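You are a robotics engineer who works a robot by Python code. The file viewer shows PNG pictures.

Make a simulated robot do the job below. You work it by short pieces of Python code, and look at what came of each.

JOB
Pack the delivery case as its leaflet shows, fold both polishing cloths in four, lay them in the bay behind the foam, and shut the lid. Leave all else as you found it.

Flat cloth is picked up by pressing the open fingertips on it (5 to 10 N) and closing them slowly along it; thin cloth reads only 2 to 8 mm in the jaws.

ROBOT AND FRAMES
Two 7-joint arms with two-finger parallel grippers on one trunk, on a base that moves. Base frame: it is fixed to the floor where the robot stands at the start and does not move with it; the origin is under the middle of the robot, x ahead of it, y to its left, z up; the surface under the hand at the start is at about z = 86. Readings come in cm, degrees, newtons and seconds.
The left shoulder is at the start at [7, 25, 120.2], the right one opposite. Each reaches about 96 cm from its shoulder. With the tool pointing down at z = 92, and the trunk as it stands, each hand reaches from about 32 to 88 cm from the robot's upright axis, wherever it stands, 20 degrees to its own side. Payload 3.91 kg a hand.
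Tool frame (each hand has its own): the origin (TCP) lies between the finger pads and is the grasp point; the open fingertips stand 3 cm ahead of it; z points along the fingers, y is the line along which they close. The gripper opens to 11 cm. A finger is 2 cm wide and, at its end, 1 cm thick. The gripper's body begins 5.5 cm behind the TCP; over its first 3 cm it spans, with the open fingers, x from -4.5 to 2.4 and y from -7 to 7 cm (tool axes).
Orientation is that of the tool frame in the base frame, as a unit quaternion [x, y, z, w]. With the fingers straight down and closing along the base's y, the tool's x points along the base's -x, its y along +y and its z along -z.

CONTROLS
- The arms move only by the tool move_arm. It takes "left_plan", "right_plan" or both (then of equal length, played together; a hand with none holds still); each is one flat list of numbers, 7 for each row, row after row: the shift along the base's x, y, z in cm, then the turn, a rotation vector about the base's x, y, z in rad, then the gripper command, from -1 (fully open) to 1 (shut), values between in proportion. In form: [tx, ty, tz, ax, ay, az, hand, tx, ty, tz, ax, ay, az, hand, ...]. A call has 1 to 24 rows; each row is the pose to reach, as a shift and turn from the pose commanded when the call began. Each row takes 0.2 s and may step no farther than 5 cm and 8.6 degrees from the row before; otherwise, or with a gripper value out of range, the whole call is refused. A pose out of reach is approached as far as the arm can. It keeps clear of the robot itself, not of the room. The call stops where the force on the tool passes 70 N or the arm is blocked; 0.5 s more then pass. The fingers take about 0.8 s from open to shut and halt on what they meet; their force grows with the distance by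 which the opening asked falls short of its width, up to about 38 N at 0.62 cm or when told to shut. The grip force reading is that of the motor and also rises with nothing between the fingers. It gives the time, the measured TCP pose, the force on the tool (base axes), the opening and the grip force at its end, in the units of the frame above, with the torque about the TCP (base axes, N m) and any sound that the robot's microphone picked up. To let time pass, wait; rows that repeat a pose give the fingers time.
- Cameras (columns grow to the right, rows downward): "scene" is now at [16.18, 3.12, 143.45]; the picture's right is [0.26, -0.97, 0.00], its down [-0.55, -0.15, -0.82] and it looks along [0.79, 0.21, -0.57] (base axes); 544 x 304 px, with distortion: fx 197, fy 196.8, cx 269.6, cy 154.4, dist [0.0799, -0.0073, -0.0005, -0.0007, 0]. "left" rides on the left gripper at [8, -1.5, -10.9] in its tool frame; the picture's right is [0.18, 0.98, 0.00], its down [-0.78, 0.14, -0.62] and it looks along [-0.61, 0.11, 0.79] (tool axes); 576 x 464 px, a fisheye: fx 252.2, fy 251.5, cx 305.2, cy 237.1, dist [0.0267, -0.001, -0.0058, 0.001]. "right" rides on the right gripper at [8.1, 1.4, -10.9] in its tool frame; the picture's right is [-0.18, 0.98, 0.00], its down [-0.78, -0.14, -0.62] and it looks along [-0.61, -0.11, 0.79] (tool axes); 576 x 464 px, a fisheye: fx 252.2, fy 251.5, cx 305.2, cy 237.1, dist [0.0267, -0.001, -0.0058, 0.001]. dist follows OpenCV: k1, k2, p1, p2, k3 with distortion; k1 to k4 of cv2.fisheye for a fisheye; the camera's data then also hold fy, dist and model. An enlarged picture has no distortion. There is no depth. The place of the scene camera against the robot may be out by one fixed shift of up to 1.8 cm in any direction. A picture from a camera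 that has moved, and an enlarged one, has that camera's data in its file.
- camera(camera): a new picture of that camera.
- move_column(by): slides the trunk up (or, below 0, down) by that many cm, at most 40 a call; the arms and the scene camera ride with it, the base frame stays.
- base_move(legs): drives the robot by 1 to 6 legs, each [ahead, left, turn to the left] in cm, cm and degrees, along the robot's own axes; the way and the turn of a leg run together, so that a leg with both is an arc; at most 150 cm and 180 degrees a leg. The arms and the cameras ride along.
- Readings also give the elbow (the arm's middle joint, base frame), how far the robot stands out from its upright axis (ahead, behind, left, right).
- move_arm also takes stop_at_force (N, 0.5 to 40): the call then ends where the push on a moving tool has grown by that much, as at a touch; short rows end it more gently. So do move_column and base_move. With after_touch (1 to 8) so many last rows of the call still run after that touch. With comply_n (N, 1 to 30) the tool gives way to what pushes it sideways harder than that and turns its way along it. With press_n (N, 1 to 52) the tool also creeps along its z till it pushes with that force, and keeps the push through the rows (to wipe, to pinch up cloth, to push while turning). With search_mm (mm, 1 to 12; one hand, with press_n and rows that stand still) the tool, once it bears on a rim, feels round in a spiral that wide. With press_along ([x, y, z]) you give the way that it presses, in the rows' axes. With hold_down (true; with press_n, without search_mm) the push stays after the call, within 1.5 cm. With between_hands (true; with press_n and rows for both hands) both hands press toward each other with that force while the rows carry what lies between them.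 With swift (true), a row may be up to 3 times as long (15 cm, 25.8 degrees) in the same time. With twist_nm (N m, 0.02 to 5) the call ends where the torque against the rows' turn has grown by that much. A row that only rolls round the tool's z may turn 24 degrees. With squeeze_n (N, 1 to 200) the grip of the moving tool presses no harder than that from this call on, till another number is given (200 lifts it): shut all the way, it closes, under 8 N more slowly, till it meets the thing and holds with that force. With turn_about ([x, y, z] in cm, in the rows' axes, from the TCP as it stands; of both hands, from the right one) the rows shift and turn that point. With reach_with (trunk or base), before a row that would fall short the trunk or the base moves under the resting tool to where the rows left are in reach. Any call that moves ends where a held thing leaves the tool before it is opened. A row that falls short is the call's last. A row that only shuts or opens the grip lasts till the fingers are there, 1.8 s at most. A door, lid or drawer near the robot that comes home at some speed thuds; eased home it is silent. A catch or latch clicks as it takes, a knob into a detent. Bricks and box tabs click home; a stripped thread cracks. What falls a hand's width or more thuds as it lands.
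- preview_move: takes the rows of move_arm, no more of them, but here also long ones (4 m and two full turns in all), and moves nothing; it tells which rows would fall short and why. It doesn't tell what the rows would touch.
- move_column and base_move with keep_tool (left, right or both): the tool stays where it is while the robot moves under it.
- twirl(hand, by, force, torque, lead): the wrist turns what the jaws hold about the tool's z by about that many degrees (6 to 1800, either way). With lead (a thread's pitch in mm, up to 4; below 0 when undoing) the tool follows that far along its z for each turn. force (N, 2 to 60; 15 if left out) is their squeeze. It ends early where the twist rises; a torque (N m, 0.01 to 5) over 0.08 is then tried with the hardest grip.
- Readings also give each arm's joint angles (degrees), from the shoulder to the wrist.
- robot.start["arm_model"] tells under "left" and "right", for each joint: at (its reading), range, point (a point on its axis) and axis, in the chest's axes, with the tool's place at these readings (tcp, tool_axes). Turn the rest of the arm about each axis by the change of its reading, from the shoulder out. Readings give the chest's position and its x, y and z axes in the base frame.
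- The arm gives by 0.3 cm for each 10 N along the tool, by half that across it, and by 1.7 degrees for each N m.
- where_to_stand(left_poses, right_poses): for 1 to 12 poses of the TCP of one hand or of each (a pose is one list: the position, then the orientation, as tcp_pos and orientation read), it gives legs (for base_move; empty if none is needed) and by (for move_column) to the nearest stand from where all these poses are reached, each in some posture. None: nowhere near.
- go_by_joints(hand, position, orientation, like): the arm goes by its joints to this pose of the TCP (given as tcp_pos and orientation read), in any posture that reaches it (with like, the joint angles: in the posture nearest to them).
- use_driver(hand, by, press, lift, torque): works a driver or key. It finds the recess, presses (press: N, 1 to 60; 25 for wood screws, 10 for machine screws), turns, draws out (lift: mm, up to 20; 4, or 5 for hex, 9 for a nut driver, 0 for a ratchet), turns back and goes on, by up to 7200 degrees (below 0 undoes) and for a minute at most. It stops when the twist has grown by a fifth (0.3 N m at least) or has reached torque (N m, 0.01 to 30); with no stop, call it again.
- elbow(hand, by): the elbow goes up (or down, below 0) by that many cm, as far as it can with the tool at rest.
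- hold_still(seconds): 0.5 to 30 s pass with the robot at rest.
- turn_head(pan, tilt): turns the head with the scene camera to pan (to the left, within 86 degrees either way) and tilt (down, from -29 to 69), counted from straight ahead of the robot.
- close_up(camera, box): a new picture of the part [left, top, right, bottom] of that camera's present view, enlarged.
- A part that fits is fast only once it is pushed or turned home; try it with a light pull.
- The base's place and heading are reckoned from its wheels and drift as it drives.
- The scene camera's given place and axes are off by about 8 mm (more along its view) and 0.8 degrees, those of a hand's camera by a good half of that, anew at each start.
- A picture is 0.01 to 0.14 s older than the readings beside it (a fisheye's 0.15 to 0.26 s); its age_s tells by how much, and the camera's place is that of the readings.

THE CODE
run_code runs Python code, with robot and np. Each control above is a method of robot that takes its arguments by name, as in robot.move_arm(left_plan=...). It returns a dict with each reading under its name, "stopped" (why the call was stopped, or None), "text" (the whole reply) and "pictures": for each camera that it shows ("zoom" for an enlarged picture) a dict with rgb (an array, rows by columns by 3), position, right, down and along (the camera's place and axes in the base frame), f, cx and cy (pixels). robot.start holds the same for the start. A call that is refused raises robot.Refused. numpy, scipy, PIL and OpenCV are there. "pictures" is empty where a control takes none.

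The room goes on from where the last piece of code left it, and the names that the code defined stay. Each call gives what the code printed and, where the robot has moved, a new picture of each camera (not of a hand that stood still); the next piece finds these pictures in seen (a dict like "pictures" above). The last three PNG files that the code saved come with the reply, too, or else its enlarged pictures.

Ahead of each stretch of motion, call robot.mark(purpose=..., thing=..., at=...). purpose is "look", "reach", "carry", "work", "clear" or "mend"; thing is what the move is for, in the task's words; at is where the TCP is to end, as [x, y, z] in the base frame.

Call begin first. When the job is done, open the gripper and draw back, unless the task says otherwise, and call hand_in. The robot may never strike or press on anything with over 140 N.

Request:
begin()

```text
The code runs in /workdir/runs/start0.
time_s: 0.0
left_tcp_pos: [42.86, 51.49, 125.62]
left_orientation: [0.0, 1.0, -0.001, -0.001]
left_wrist_force: [-0.4, -0.2, -0.3]
left_wrist_torque: [0.02, 0.0, -0.01]
left_grip_width: 11.01
left_grasp_force: 0.0
left_joint angles: [6.5, 119.8, 7.0, 104.1, 122.2, -95.1, 15.8]
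left_elbow: [6.56, 59.63, 140.15]
right_tcp_pos: [34.58, 0.4, 137.84]
right_orientation: [0.0, 1.0, 0.0, -0.001]
right_wrist_force: [-0.5, 0.9, 0.6]
right_wrist_torque: [-0.01, 0.02, 0.03]
right_grip_width: 11.02
right_grasp_force: 0.0
right_joint angles: [122.0, 14.6, -64.4, 101.0, -50.1, 112.3, -78.1]
right_elbow: [39.62, -33.08, 141.77]
trunk travel left (down, up): [-63.7, 30.3]
robot x, y, heading: [0.15, 0.35, -0.3]
stands out: [48.1, 29.0, 67.9, 40.4]
chest position: [0.29, 0.23, 120.2]
chest axes: [[1.0, 0.0, -0.0027], [0.0, 1.0, -0.0016], [0.0027, 0.0016, 1.0]]
head pan, tilt: [15.0, 34.6]
at 0 s; pictures: scene, right, left
```

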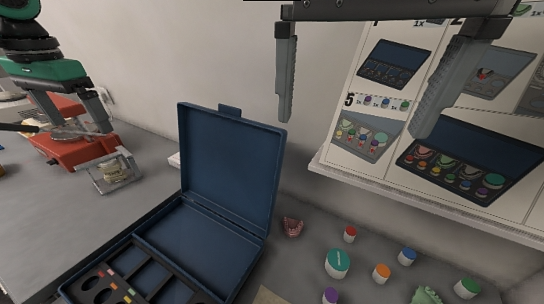

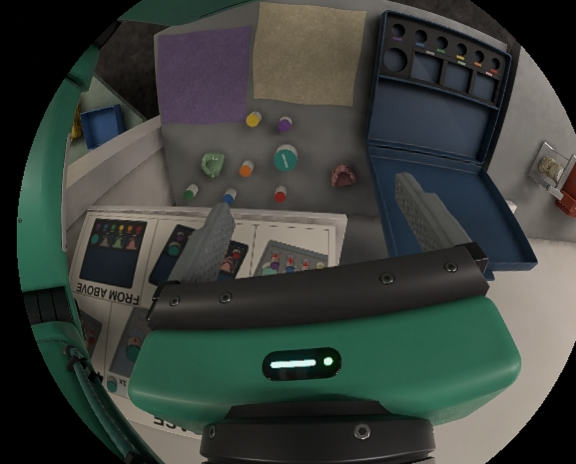

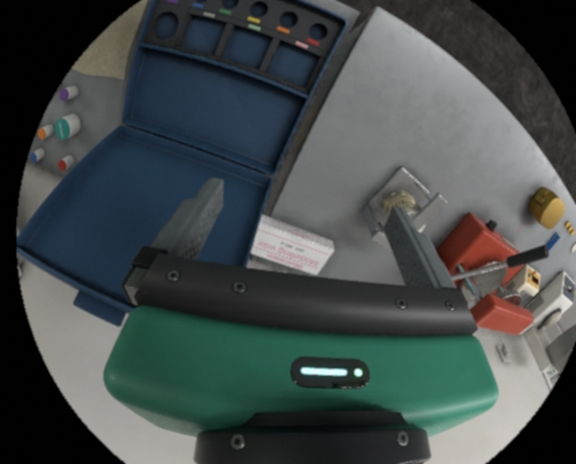

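```python
import json
from PIL import Image
s=robot.start
print(s.keys())
for k,v in s['pictures'].items():
    print(k,{a:(b if a!='rgb' else b.shape) for a,b in v.items()})
print(s['arm_model'])
r=robot.close_up(camera='scene',box=[300,0,544,240])
Image.fromarray(r['pictures']['zoom']['rgb']).save('z1.png')
print({a:(b if a!='rgb' else b.shape) for a,b in r['pictures']['zoom'].items()})
r=robot.close_up(camera='right',box=[60,190,360,440])
Image.fromarray(r['pictures']['zoom']['rgb']).rotate(180).save('z2.png')
r=robot.close_up(camera='right',box=[150,0,400,220])
Image.fromarray(r['pictures']['zoom']['rgb']).rotate(180).save('z3.png')
print({a:(b if a!='rgb' else b.shape) for a,b in r['pictures']['zoom'].items()})
```

```text
dict_keys(['stopped', 'text', 'time_s', 'left_tcp_pos', 'left_orientation', 'left_wrist_force', 'left_wrist_torque', 'left_grip_width', 'left_grasp_force', 'left_joint angles', 'left_elbow', 'right_tcp_pos', 'right_orientation', 'right_wrist_force', 'right_wrist_torque', 'right_grip_width', 'right_grasp_force', 'right_joint angles', 'right_elbow', 'trunk travel left (down, up)', 'robot x, y, heading', 'stands out', 'chest position', 'chest axes', 'head pan, tilt', 'pictures', 'arm_model'])
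scene {'position': array([ 16.18,   3.12, 143.45]), 'right': array([ 2.580e-01, -9.661e-01,  9.000e-04]), 'down': array([-0.5514, -0.148 , -0.821 ]), 'along': array([ 0.7933,  0.2114, -0.5709]), 'f': 197.0, 'cx': 269.6, 'cy': 154.4, 'fy': 196.8, 'dist': array([ 0.0799, -0.0073, -0.0005, -0.0007,  0.    ]), 'model': 'radial', 'age_s': 0.05, 'rgb': (304, 544, 3)}
right {'position': array([ 26.77,   1.79, 148.62]), 'right': array([1.790e-01, 9.838e-01, 7.000e-04]), 'down': array([ 0.7753, -0.1415,  0.6155]), 'along': array([ 0.6057, -0.1097, -0.7881]), 'f': 252.2, 'cx': 305.2, 'cy': 237.1, 'fy': 251.5, 'dist': array([ 0.0267, -0.001 , -0.0058,  0.001 ]), 'model': 'fisheye', 'age_s': 0.188, 'rgb': (464, 576, 3)}
left {'position': array([ 34.94,  50.  , 136.59]), 'right': array([-1.795e-01,  9.838e-01,  6.000e-04]), 'down': array([0.7754, 0.1411, 0.6154]), 'along': array([ 0.6054,  0.1109, -0.7882]), 'f': 252.2, 'cx': 305.2, 'cy': 237.1, 'fy': 251.5, 'dist': array([ 0.0267, -0.001 , -0.0058,  0.001 ]), 'model': 'fisheye', 'age_s': 0.252, 'rgb': (464, 576, 3)}
{'left': {'at': [6.47, 119.81, 7.04, 104.12, 122.23, -95.1, 15.76], 'range': [[-66.0, 170.0], [-23.0, 147.0], [-147.0, 147.0], [2.0, 144.0], [-164.0, 164.0], [-115.0, 115.0], [-172.0, 172.0]], 'point': [[6.67, 17.24, 0.08], [6.67, 24.8, 0.09], [5.98, 35.2, 6.04], [6.32, 59.35, 20.34], [18.03, 57.8, 22.51], [42.14, 50.98, 24.84], [42.16, 50.99, 19.34]], 'axis': [[0.0, -1.0, -0.0016], [0.9933, -0.0002, 0.1154], [0.0574, -0.8669, -0.4952], [0.2211, 0.4948, -0.8404], [-0.9581, 0.2709, -0.0926], [-0.2718, -0.9624, -0.0034], [-0.0045, -0.0023, 1.0]], 'slides': [False, False, False, False, False, False, False], 'tcp': [42.22, 51.02, 5.84], 'tool_axes': [[-1.0, 0.0002, -0.0045], [0.0001, 1.0, 0.0023], [0.0045, 0.0023, -1.0]]}, 'right':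 {'at': [121.96, 14.61, -64.43, 100.96, -50.06, 112.26, -78.12], 'range': [[-66.0, 170.0], [-23.0, 147.0], [-147.0, 147.0], [2.0, 144.0], [-164.0, 164.0], [-115.0, 115.0], [-172.0, 172.0]], 'point': [[6.67, -17.64, 0.02], [6.67, -25.2, 0.01], [16.51, -28.23, 6.18], [39.38, -33.57, 21.55], [38.7, -23.03, 27.26], [33.87, -0.28, 36.85], [33.9, -0.26, 31.35]], 'axis': [[0.0, -1.0, -0.0016], [0.5317, 0.0014, -0.847], [0.8196, -0.253, 0.5141], [-0.5718, -0.4188, 0.7055], [-0.192, 0.9043, 0.3813], [-0.9786, -0.2055, -0.0053], [0.0046, 0.0038, -1.0]], 'slides': [False, False, False, False, False, False, False], 'tcp': [33.96, -0.21, 17.85], 'tool_axes': [[-1.0, 0.0003, -0.0046], [0.0003, 1.0, 0.0038], [0.0046, 0.0038, -1.0]]}}
{'position': array([ 16.18,   3.12, 143.45]), 'right': array([ 2.580e-01, -9.661e-01,  9.000e-04]), 'down': array([-0.5514, -0.148 , -0.821 ]), 'along': array([ 0.7933,  0.2114, -0.5709]), 'f': 260.5, 'cx': 197.6, 'cy': 195.5, 'age_s': 0.05, 'rgb': (307, 544, 3)}
{'position': array([ 26.77,   1.79, 148.62]), 'right': array([1.790e-01, 9.838e-01, 7.000e-04]), 'down': array([ 0.7753, -0.1415,  0.6155]), 'along': array([ 0.6057, -0.1097, -0.7881]), 'f': 350.1, 'cx': 376.5, 'cy': 588.3, 'age_s': 0.188, 'rgb': (576, 576, 3)}
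at 0 s; pictures: z1.png, z2.png, z3.png
```

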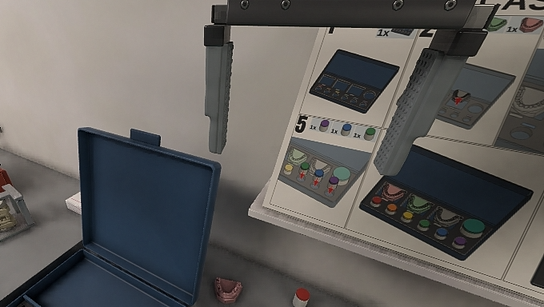

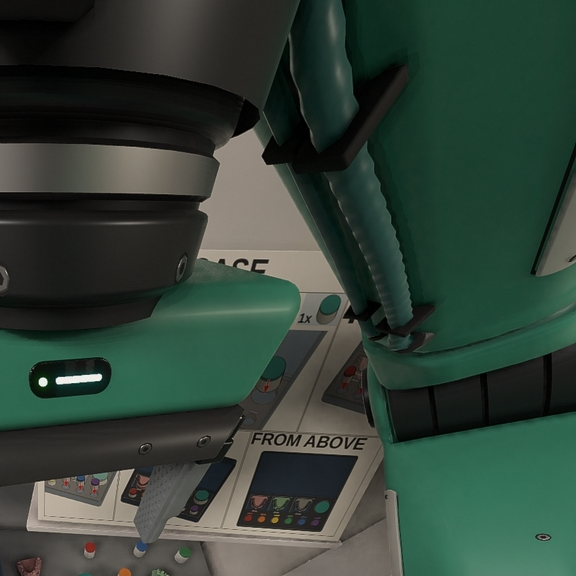

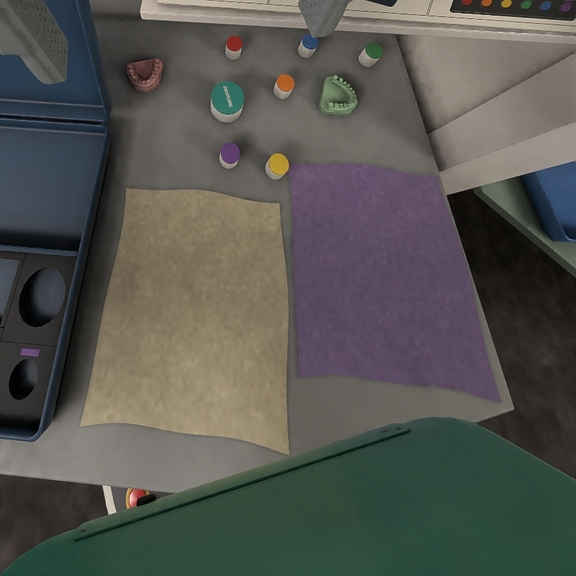

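```python
def zoom(cam,box,name,rot=0,scale=1):
    r=robot.close_up(camera=cam,box=box)
    p=r['pictures']['zoom']
    im=Image.fromarray(p['rgb'])
    if rot: im=im.rotate(rot,expand=True)
    if scale!=1: im=im.resize((int(im.width*scale),int(im.height*scale)),Image.LANCZOS)
    im.save(name)
    return p
p1=zoom('scene',[385,105,544,215],'z1.png',scale=2)
p2=zoom('right',[75,205,165,295],'z2.png',180,1.5)
p3=zoom('scene',[320,20,450,180],'z3.png',scale=2)
```

```text
at 0 s; pictures: z1.png, z2.png, z3.png
```

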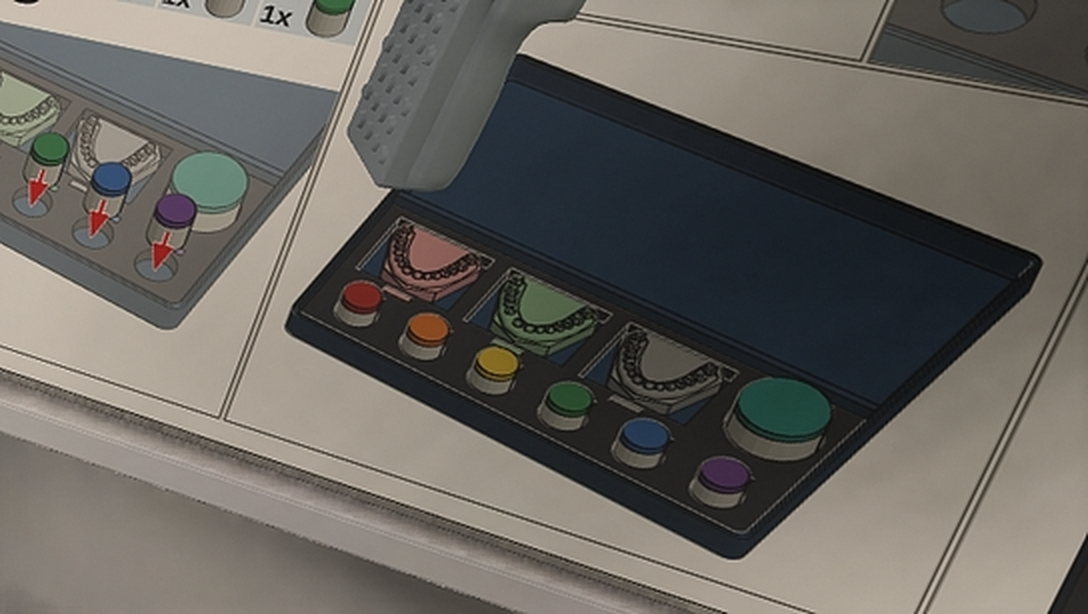

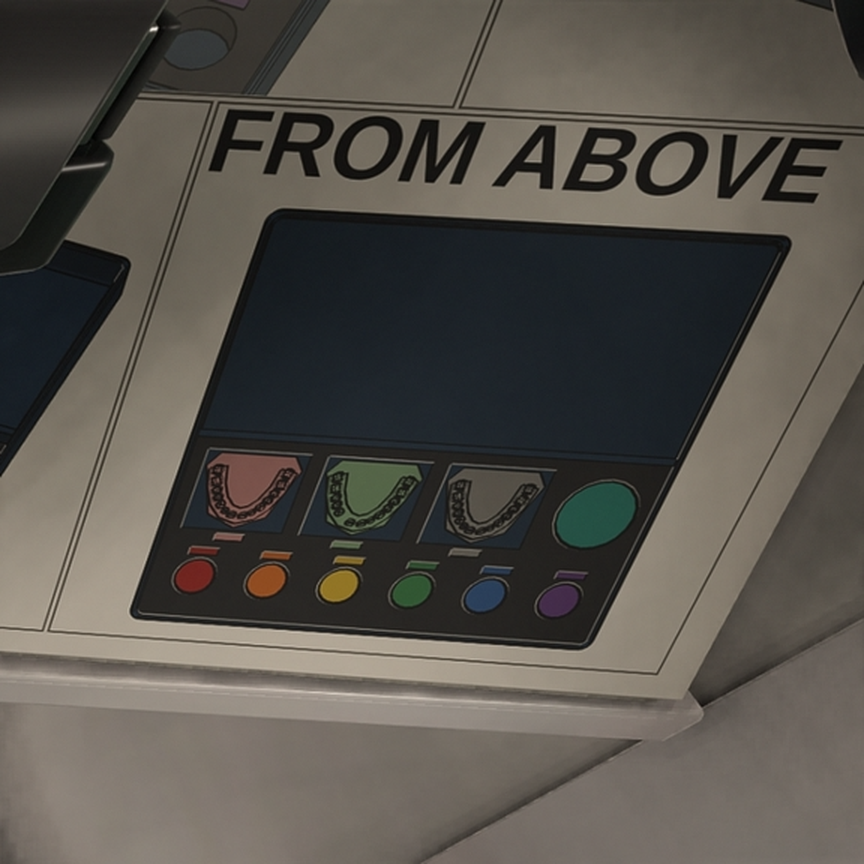

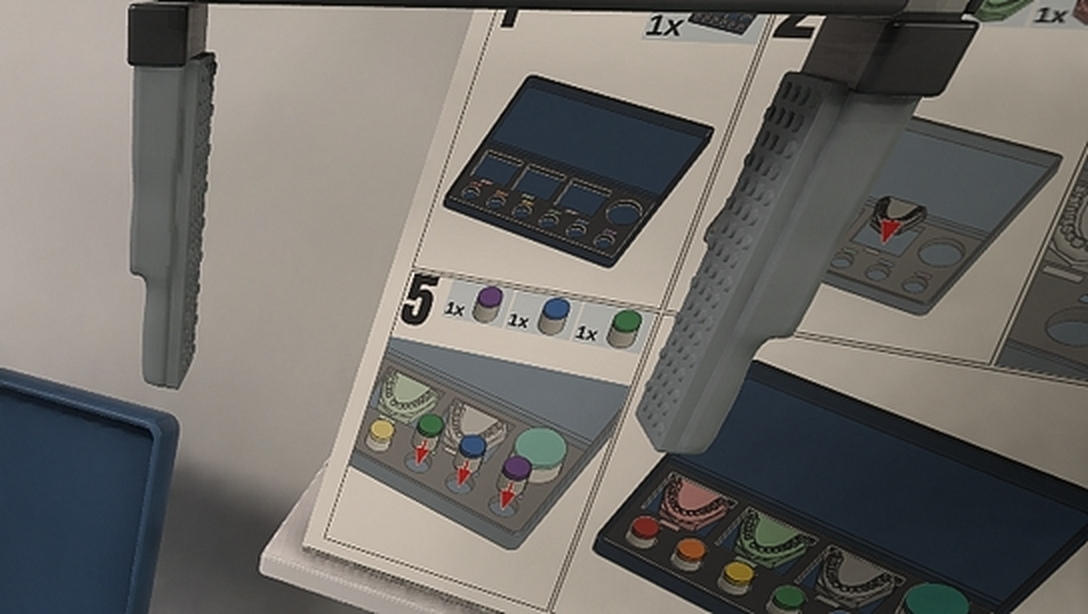

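```python
p1=zoom('right',[160,100,380,225],'z1.png',180,1.6)
p2=zoom('right',[55,60,185,200],'z2.png',180,1.5)
p3=zoom('left',[340,150,576,380],'z3.png',180,1.6)
```

```text
at 0 s; pictures: z1.png, z2.png, z3.png
```

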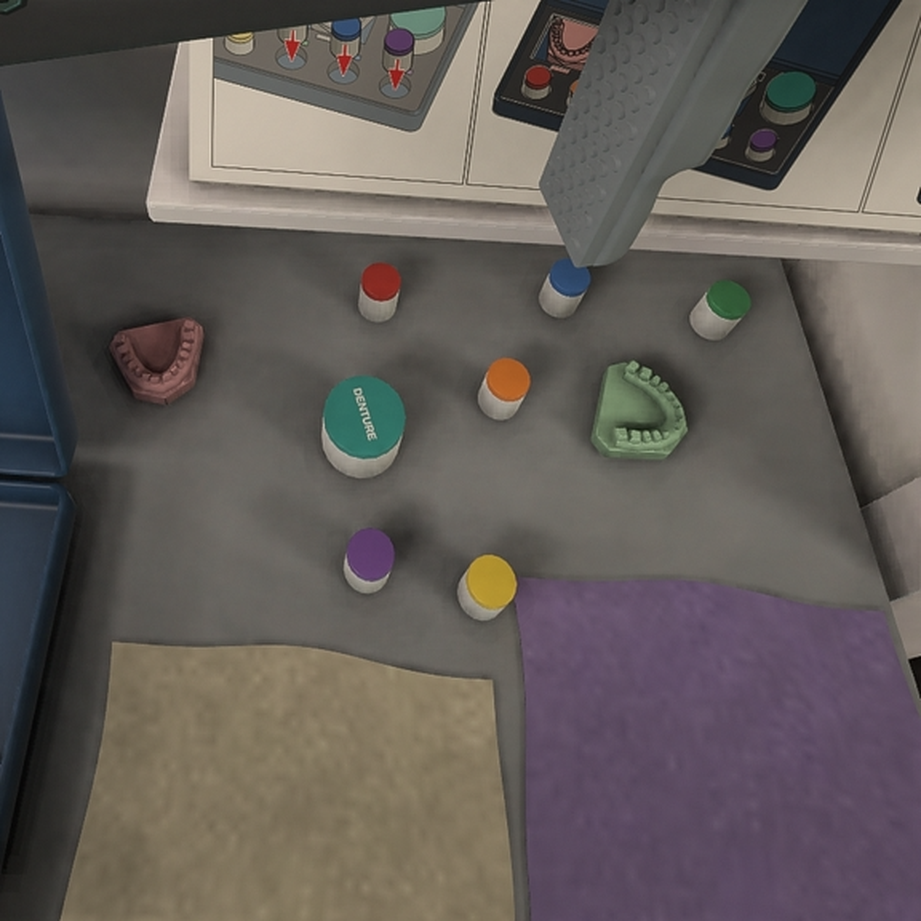

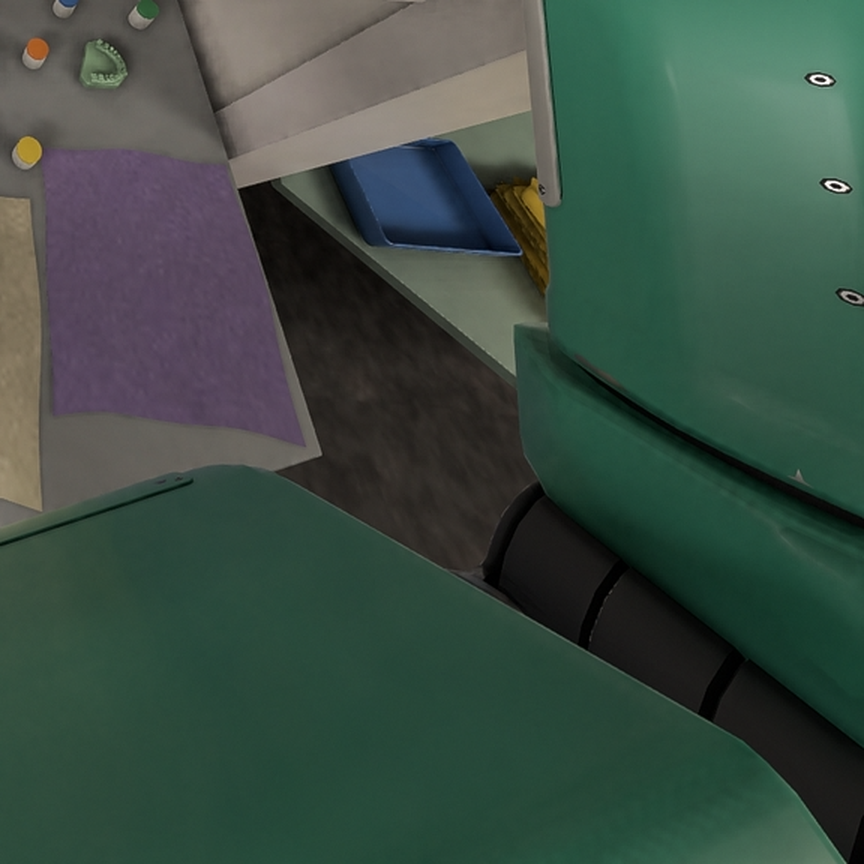

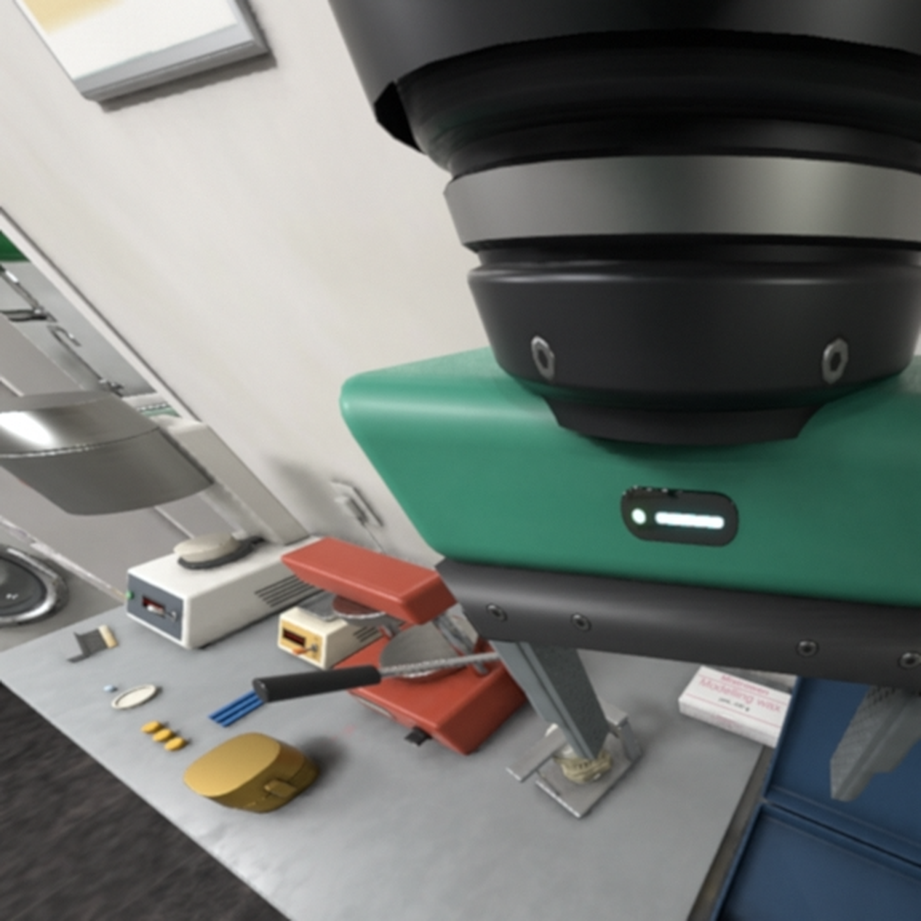

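```python
p1=zoom('right',[360,0,530,170],'z1.png',180,1.6)
p2=zoom('left',[110,0,350,140],'z2.png',180,1.6)
p3=zoom('scene',[60,80,310,304],'z3.png',0,2)
```

```text
at 0 s; pictures: z1.png, z2.png, z3.png
```

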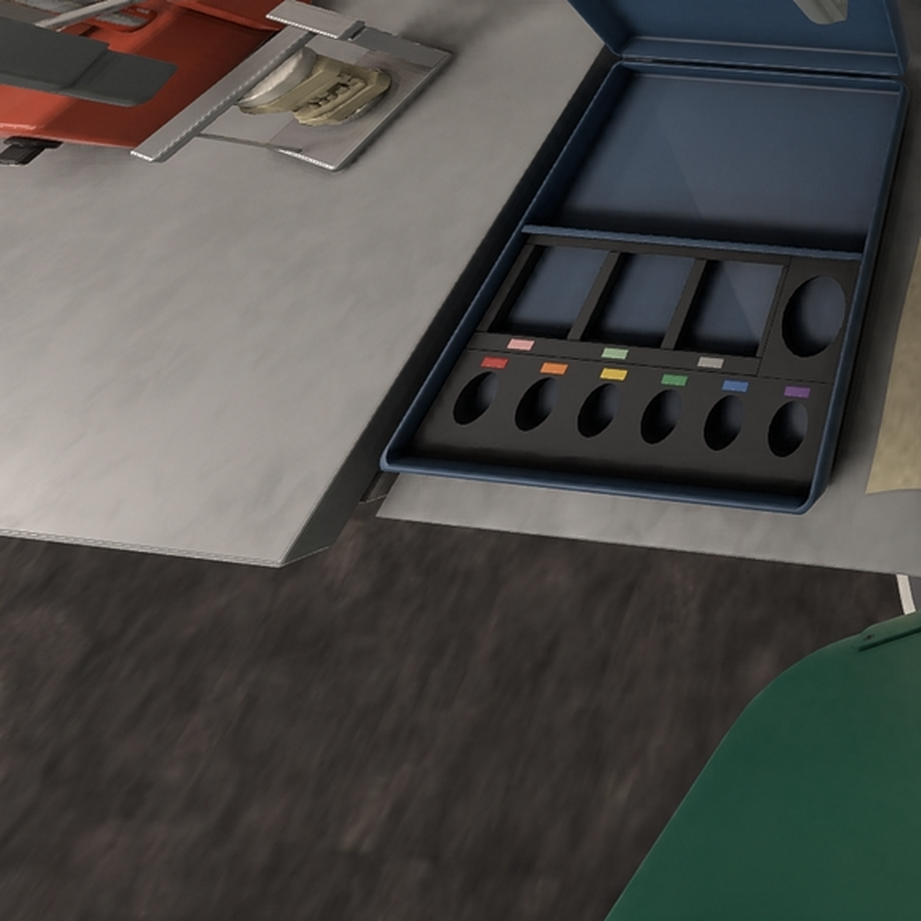

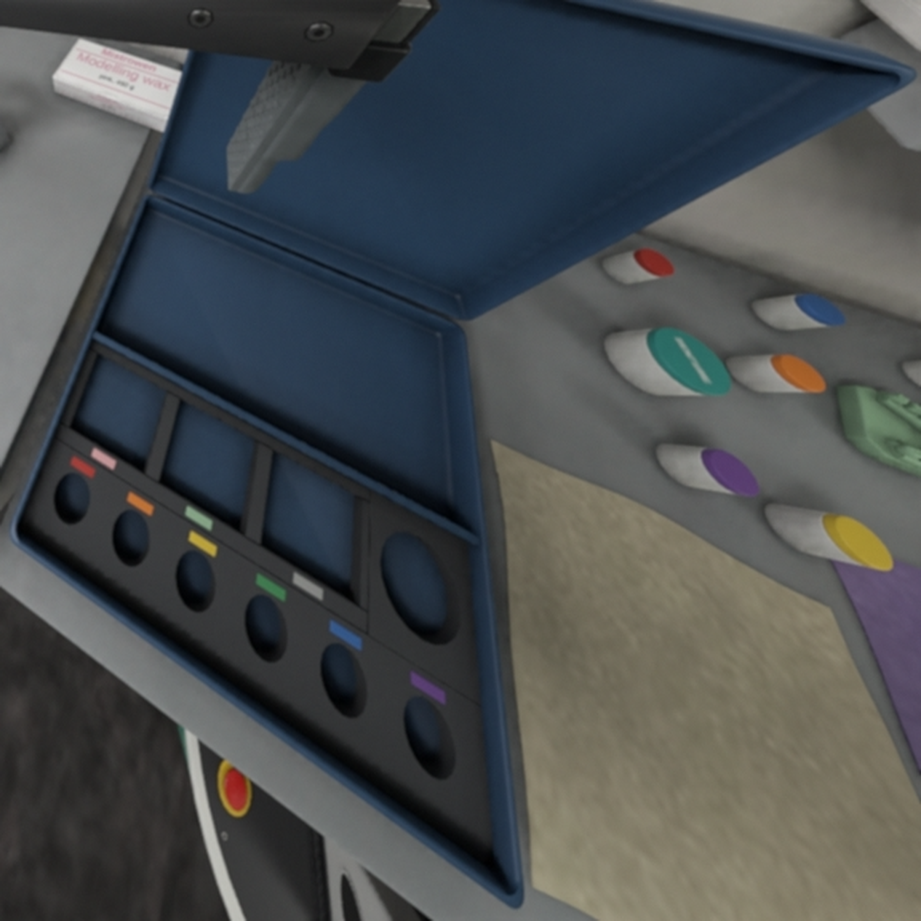

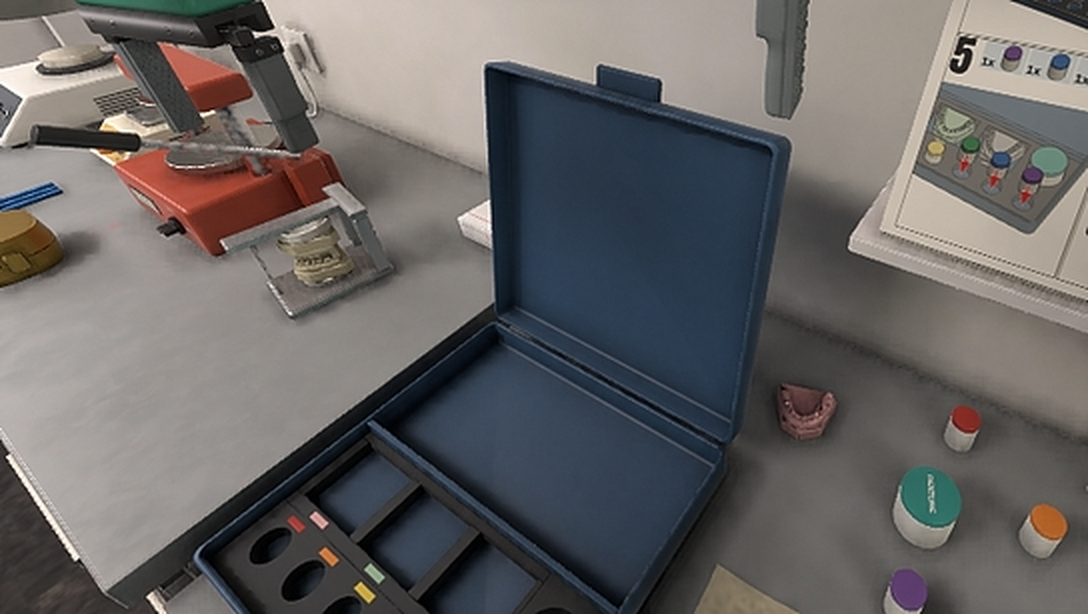

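```python
import cv2
from scipy.spatial.transform import Rotation as Rot
def camR(p): return np.array([p['right'],p['down'],p['along']],float)
def project(p,P):
    P=np.asarray(P,float); sh=P.shape[:-1]
    X=(P.reshape(-1,3)-np.asarray(p['position']))@camR(p).T
    fy=p.get('fy',p['f'])
    m=p.get('model',None)
    if m=='fisheye':
        r=np.hypot(X[:,0],X[:,1]); th=np.arctan2(r,X[:,2]); k=p['dist']
        td=th*(1+k[0]*th**2+k[1]*th**4+k[2]*th**6+k[3]*th**8)
        s_=td/np.maximum(r,1e-9); x=X[:,0]*s_; y=X[:,1]*s_
    else:
        z=np.where(X[:,2]>1e-6,X[:,2],np.nan)
        x=X[:,0]/z; y=X[:,1]/z
        if m=='radial':
            k1,k2,p1_,p2_,k3=p['dist']; r2=x*x+y*y
            r2c=np.where(r2<5,r2,np.nan)
            d=1+k1*r2c+k2*r2c**2+k3*r2c**3
            x,y=x*d+2*p1_*x*y+p2_*(r2+2*x*x), y*d+p1_*(r2+2*y*y)+2*p2_*x*y
    return np.stack([p['f']*x+p['cx'],fy*y+p['cy']],-1).reshape(sh+(2,))
def ray(p,uv):
    u,v=uv; fy=p.get('fy',p['f']); m=p.get('model',None)
    x=(u-p['cx'])/p['f']; y=(v-p['cy'])/fy
    if m=='fisheye':
        td=np.hypot(x,y); th=td; k=p['dist']
        for i in range(20): th=td/(1+k[0]*th**2+k[1]*th**4+k[2]*th**6+k[3]*th**8)
        d=np.array([x/max(td,1e-9)*np.sin(th),y/max(td,1e-9)*np.sin(th),np.cos(th)])
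    elif m=='radial':
        q=cv2.undistortPointsIter(np.array([[[u,v]]],float),np.array([[p['f'],0,p['cx']],[0,fy,p['cy']],[0,0,1]]),np.array(p['dist']),None,None,(3,100,1e-9))[0,0]
        d=np.array([q[0],q[1],1])
    else: d=np.array([x,y,1])
    d=d@camR(p); return d/np.linalg.norm(d)
def onz(p,uv,z):
    d=ray(p,uv); o=np.asarray(p['position'],float); return o+d*(z-o[2])/d[2]
def tri(obs):
    A=np.zeros((3,3)); b=np.zeros(3)
    for p,uv in obs:
        d=ray(p,uv); M=np.eye(3)-np.outer(d,d); A+=M; b+=M@np.asarray(p['position'],float)
    X=np.linalg.solve(A,b)
    res=[np.linalg.norm(np.cross(ray(p,uv),X-p['position'])) for p,uv in obs]
    return X,np.round(res,2)
def ortho(p,z,xr,yr,ppc=10,name=None,grid=5,gain=1.0):
    # picture: up = +x, left = +y
    xs=xr[1]-(np.arange(int((xr[1]-xr[0])*ppc))+.5)/ppc
    ys=yr[1]-(np.arange(int((yr[1]-yr[0])*ppc))+.5)/ppc
    X,Y=np.meshgrid(xs,ys,indexing='ij')
    uv=project(p,np.stack([X,Y,np.full_like(X,z)],-1))
    uv=np.nan_to_num(uv,nan=-10).astype(np.float32)
    im=cv2.remap(np.ascontiguousarray(p['rgb']),uv[...,0],uv[...,1],cv2.INTER_CUBIC)
    im=np.clip(im.astype(float)*gain,0,255).astype(np.uint8)
    raw=im.copy()
    if grid:
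        ov=im.copy()
        for x in np.arange(np.ceil(xr[0]/grid)*grid,xr[1],grid):
            r_=int(round((xr[1]-x)*ppc-.5)); cv2.line(ov,(0,r_),(im.shape[1],r_),(255,255,0),1)
        for y in np.arange(np.ceil(yr[0]/grid)*grid,yr[1],grid):
            c=int(round((yr[1]-y)*ppc-.5)); cv2.line(ov,(c,0),(c,im.shape[0]),(255,255,0),1)
        im=cv2.addWeighted(ov,.3,im,.7,0)
        for x in np.arange(np.ceil(xr[0]/grid)*grid,xr[1],grid):
            r_=int(round((xr[1]-x)*ppc-.5)); cv2.putText(im,'%g'%x,(2,r_-2),0,.4,(255,255,0),1)
        for y in np.arange(np.ceil(yr[0]/grid)*grid,yr[1],grid):
            c=int(round((yr[1]-y)*ppc-.5)); cv2.putText(im,'%g'%y,(c+2,12),0,.4,(255,255,0),1)
    if name: Image.fromarray(im).save(name)
    return raw
S0=dict(robot.start['pictures'])
ortho(S0['right'],86,(15,95),(-45,70),9,'o1.png',gain=1.3)
ortho(S0['left'],86,(15,95),(-45,70),9,'o2.png',gain=1.3)
ortho(S0['scene'],86,(15,95),(-45,70),9,'o3.png',gain=1.3)
```

```text
at 0 s; pictures: o1.png, o2.png, o3.png
```

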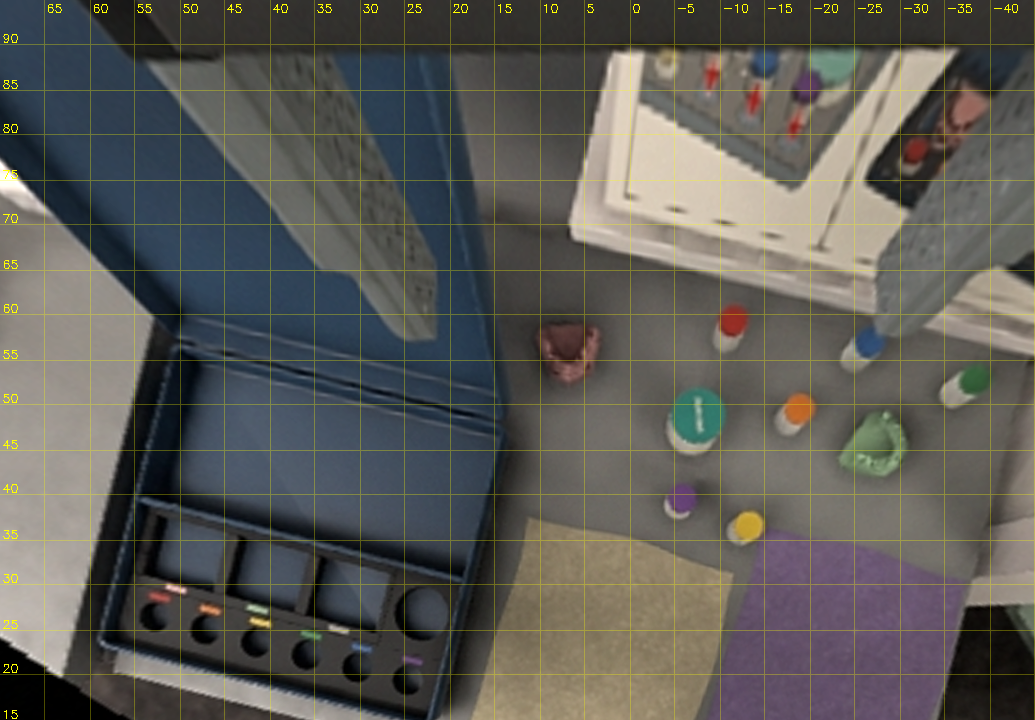

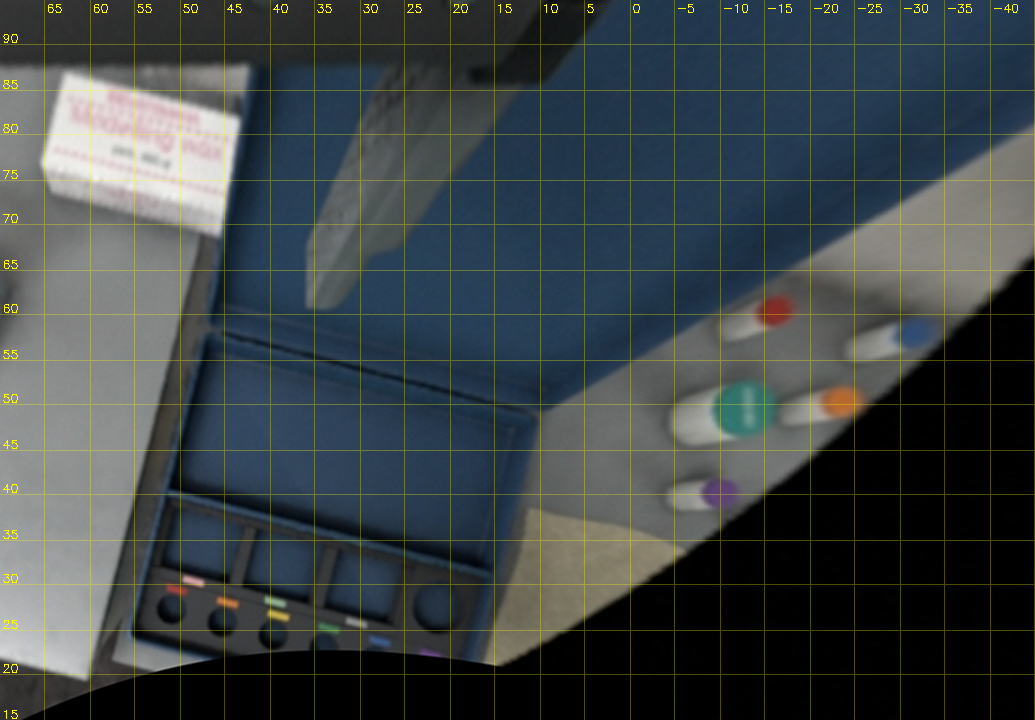

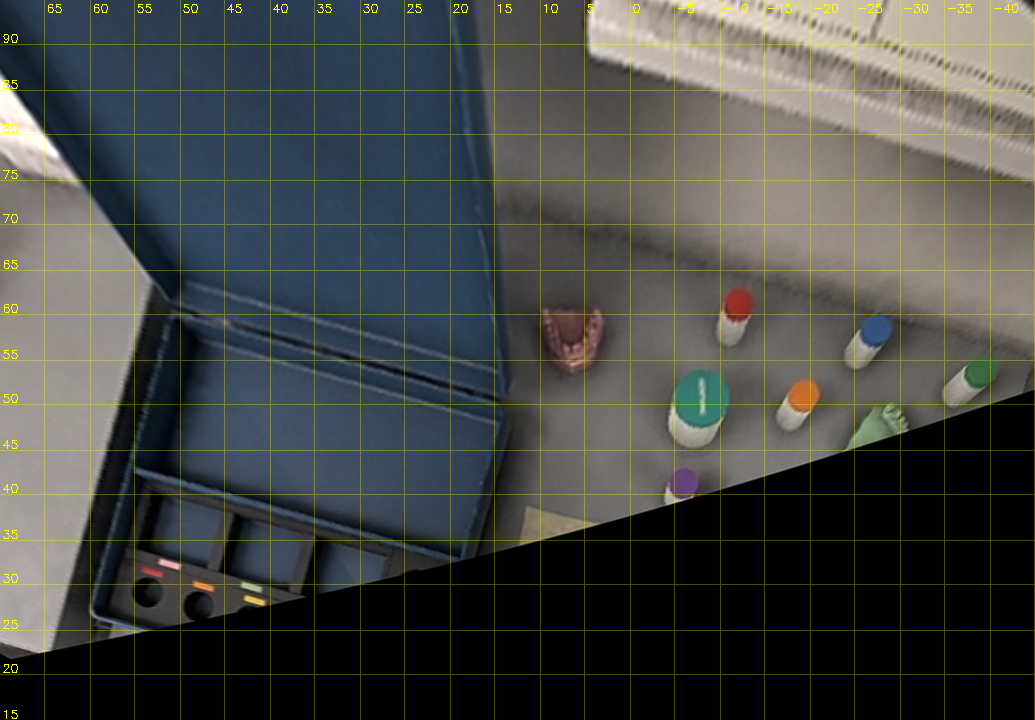

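```python
ortho(S0['right'],86,(-10,75),(-55,70),9,'o1.png',gain=1.3)
Image.fromarray(S0['right']['rgb']).resize((1152,928),Image.LANCZOS).save('o2.png')
print(robot.start['text'])
```

```text
time_s: 0.0
left_tcp_pos: [42.86, 51.49, 125.62]
left_orientation: [0.0, 1.0, -0.001, -0.001]
left_wrist_force: [-0.4, -0.2, -0.3]
left_wrist_torque: [0.02, 0.0, -0.01]
left_grip_width: 11.01
left_grasp_force: 0.0
left_joint angles: [6.5, 119.8, 7.0, 104.1, 122.2, -95.1, 15.8]
left_elbow: [6.56, 59.63, 140.15]
right_tcp_pos: [34.58, 0.4, 137.84]
right_orientation: [0.0, 1.0, 0.0, -0.001]
right_wrist_force: [-0.5, 0.9, 0.6]
right_wrist_torque: [-0.01, 0.02, 0.03]
right_grip_width: 11.02
right_grasp_force: 0.0
right_joint angles: [122.0, 14.6, -64.4, 101.0, -50.1, 112.3, -78.1]
right_elbow: [39.62, -33.08, 141.77]
trunk travel left (down, up): [-63.7, 30.3]
robot x, y, heading: [0.15, 0.35, -0.3]
stands out: [48.1, 29.0, 67.9, 40.4]
chest position: [0.29, 0.23, 120.2]
chest axes: [[1.0, 0.0, -0.0027], [0.0, 1.0, -0.0016], [0.0027, 0.0016, 1.0]]
head pan, tilt: [15.0, 34.6]
at 0 s; pictures: o1.png, o2.png
```

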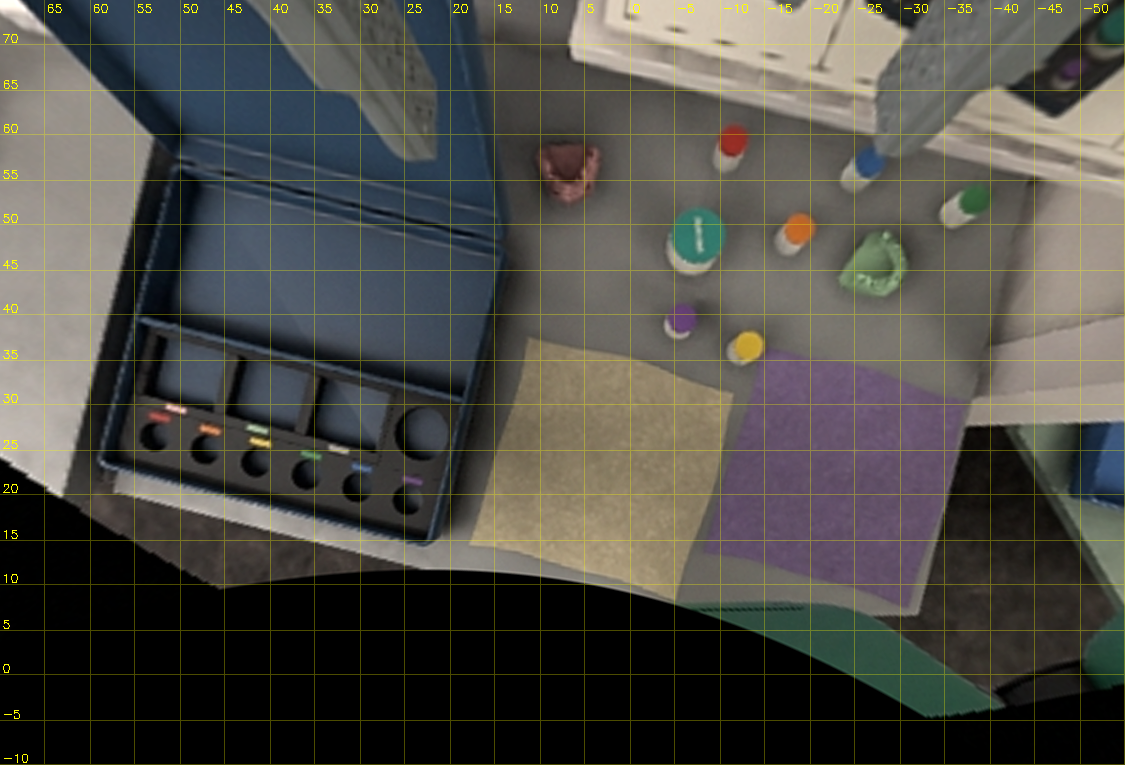

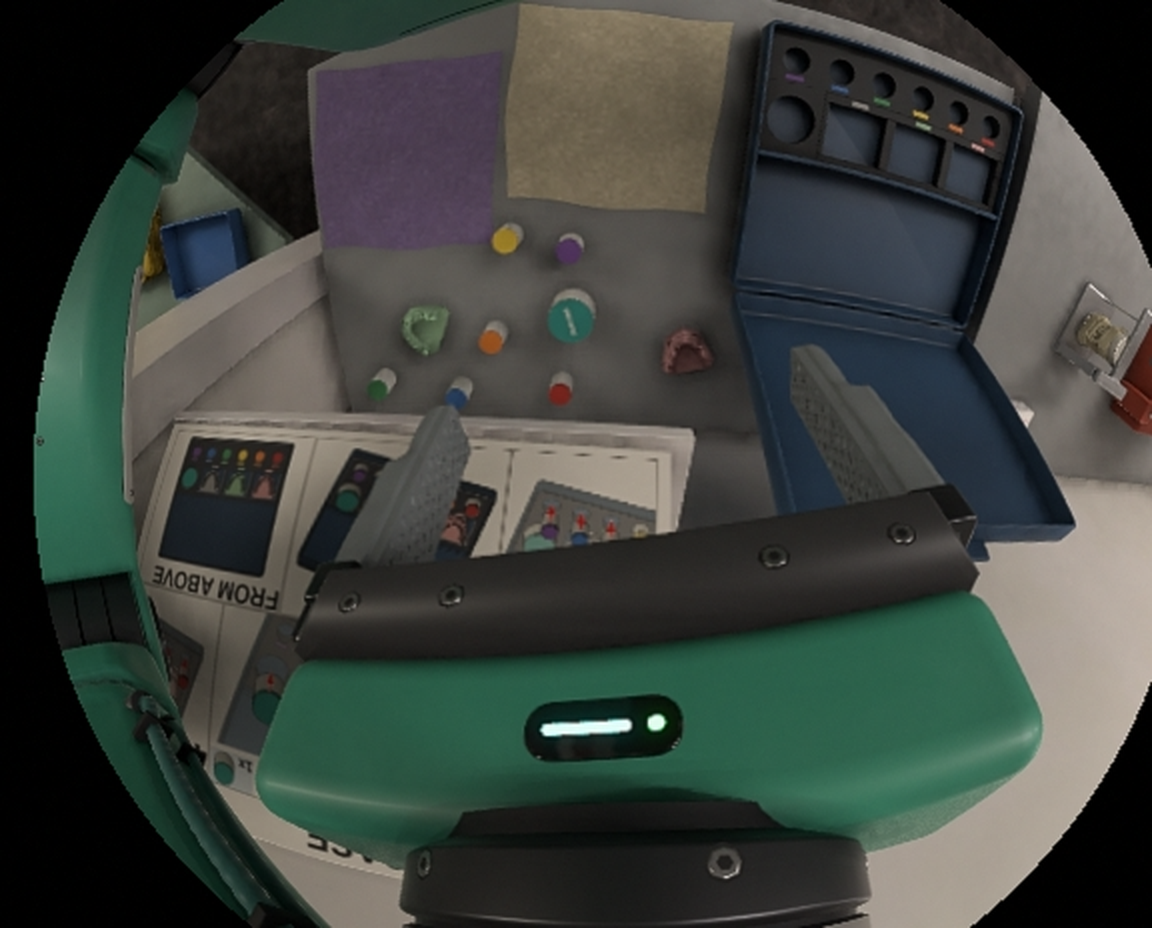

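```python
robot.mark(purpose='look',thing='leaflet and bench',at=list(robot.start['right_tcp_pos']))
r=robot.turn_head(pan=-50,tilt=42)
print(r['text'])
```

```text
time_s: 1.8
left_tcp_pos: [42.84, 51.47, 125.59]
left_orientation: [0.0, 1.0, -0.001, -0.001]
left_wrist_force: [0.0, 0.4, -0.5]
left_wrist_torque: [0.01, 0.03, 0.02]
left_grip_width: 11.01
left_grasp_force: 0.0
left_joint angles: [6.5, 119.8, 7.0, 104.2, 122.3, -95.1, 15.8]
left_elbow: [6.56, 59.63, 140.15]
right_tcp_pos: [34.55, 0.39, 137.87]
right_orientation: [0.0, 1.0, 0.0, -0.001]
right_wrist_force: [0.0, 0.3, -0.1]
right_wrist_torque: [0.01, -0.02, 0.0]
right_grip_width: 11.02
right_grasp_force: 0.2
right_joint angles: [122.0, 14.6, -64.4, 100.9, -50.0, 112.3, -78.1]
right_elbow: [39.62, -33.08, 141.77]
trunk travel left (down, up): [-63.7, 30.3]
robot x, y, heading: [0.15, 0.35, -0.3]
stands out: [48.0, 29.0, 67.9, 40.3]
chest position: [0.29, 0.22, 120.2]
chest axes: [[1.0, 0.0, -0.0027], [0.0, 1.0, -0.0016], [0.0027, 0.0016, 1.0]]
head pan, tilt: [-49.9, 41.9]
at 2 s; pictures: scene
```

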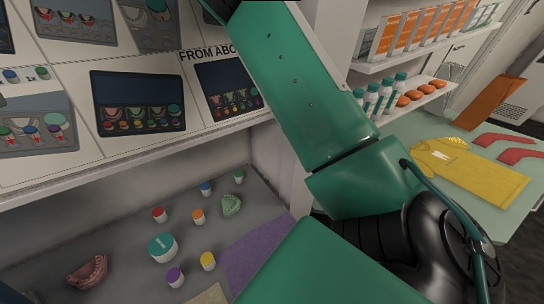

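```python
S1=seen['scene']
print({a:(b if a!='rgb' else b.shape) for a,b in S1.items()})
p1=zoom('scene',[20,0,200,70],'z1.png',0,2)
p2=zoom('scene',[0,200,180,304],'z2.png',0,2)
ortho(S1,86,(-80,80),(-140,40),5,'o1.png',grid=10,gain=1.3)
```

```text
{'position': array([ 12.14,  -7.79, 142.1 ]), 'right': array([-0.7651, -0.6439,  0.0031]), 'down': array([-0.4324,  0.5101, -0.7435]), 'along': array([ 0.4771, -0.5702, -0.6687]), 'f': 197.0, 'cx': 269.6, 'cy': 154.4, 'fy': 196.8, 'dist': array([ 0.0799, -0.0073, -0.0005, -0.0007,  0.    ]), 'model': 'radial', 'age_s': 0.048, 'rgb': (304, 544, 3)}
at 2 s; pictures: z1.png, z2.png, o1.png
```

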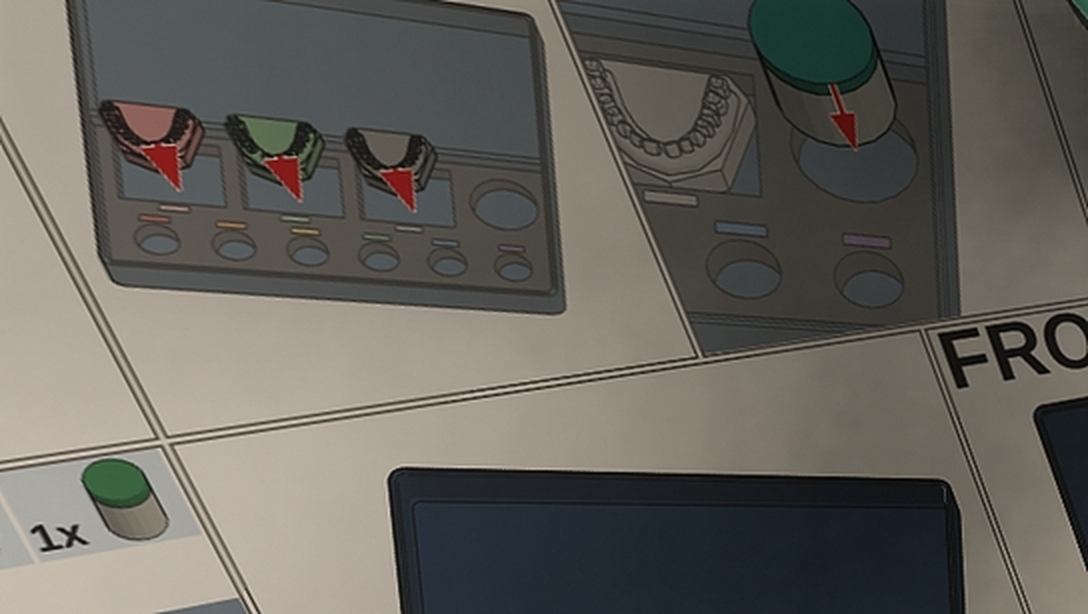

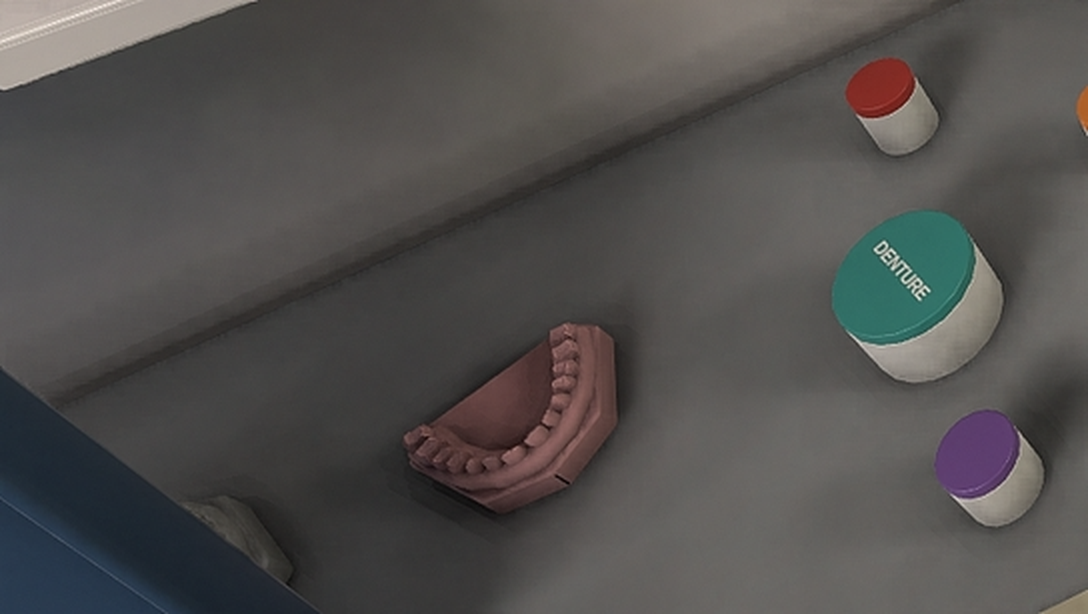

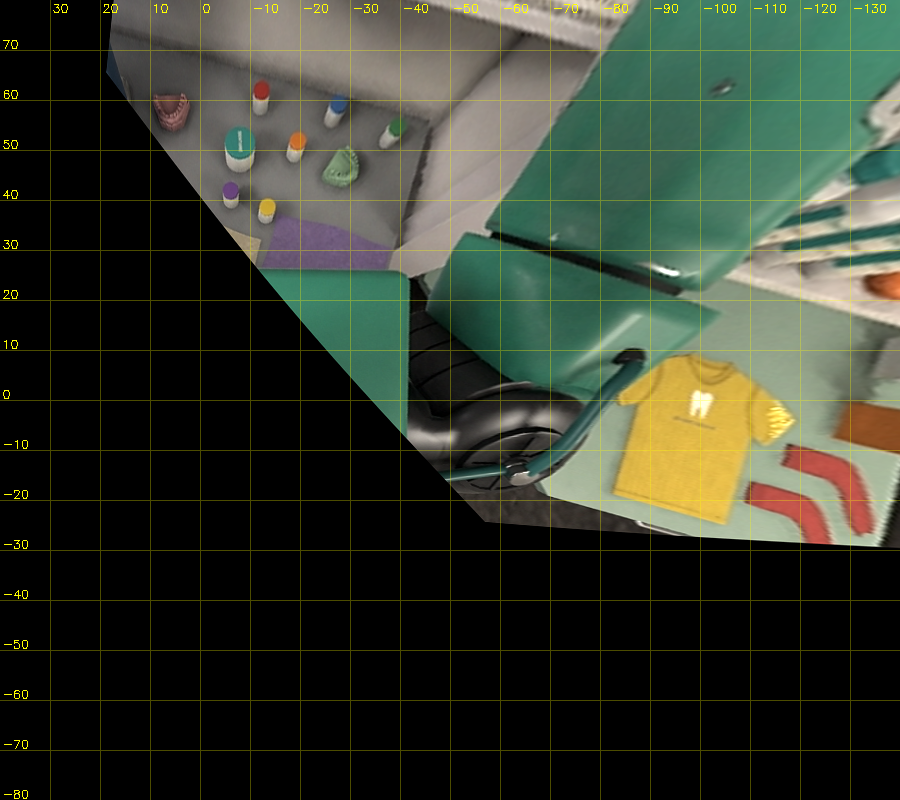

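```python
def view(p,box,name,scale=4,gain=1.0,step=10,rot=False):
    l,t,r_,b=box
    im=p['rgb'][t:b,l:r_]
    im=cv2.resize(im,None,fx=scale,fy=scale,interpolation=cv2.INTER_CUBIC)
    im=np.clip(im.astype(float)*gain,0,255).astype(np.uint8)
    ov=im.copy()
    for u in range(-(-l//step)*step,r_,step):
        c=int((u-l+.5)*scale-.5); cv2.line(ov,(c,0),(c,im.shape[0]),(255,255,0),1)
    for v in range(-(-t//step)*step,b,step):
        c=int((v-t+.5)*scale-.5); cv2.line(ov,(0,c),(im.shape[1],c),(255,255,0),1)
    im=cv2.addWeighted(ov,.2,im,.8,0)
    for u in range(-(-l//step)*step,r_,step):
        c=int((u-l+.5)*scale-.5); cv2.putText(im,str(u),(c+1,10),0,.35,(255,255,0),1)
    for v in range(-(-t//step)*step,b,step):
        c=int((v-t+.5)*scale-.5); cv2.putText(im,str(v),(1,c-1),0,.35,(255,255,0),1)
    Image.fromarray(im).save(name)
view(S0['scene'],[50,90,340,304],'v1.png',4,1.3)
view(S0['left'],[0,0,340,340],'v2.png',3,1.3,20)
view(S0['right'],[320,0,560,300],'v3.png',4,1.3)
```

```text
at 2 s; pictures: v1.png, v2.png, v3.png
```

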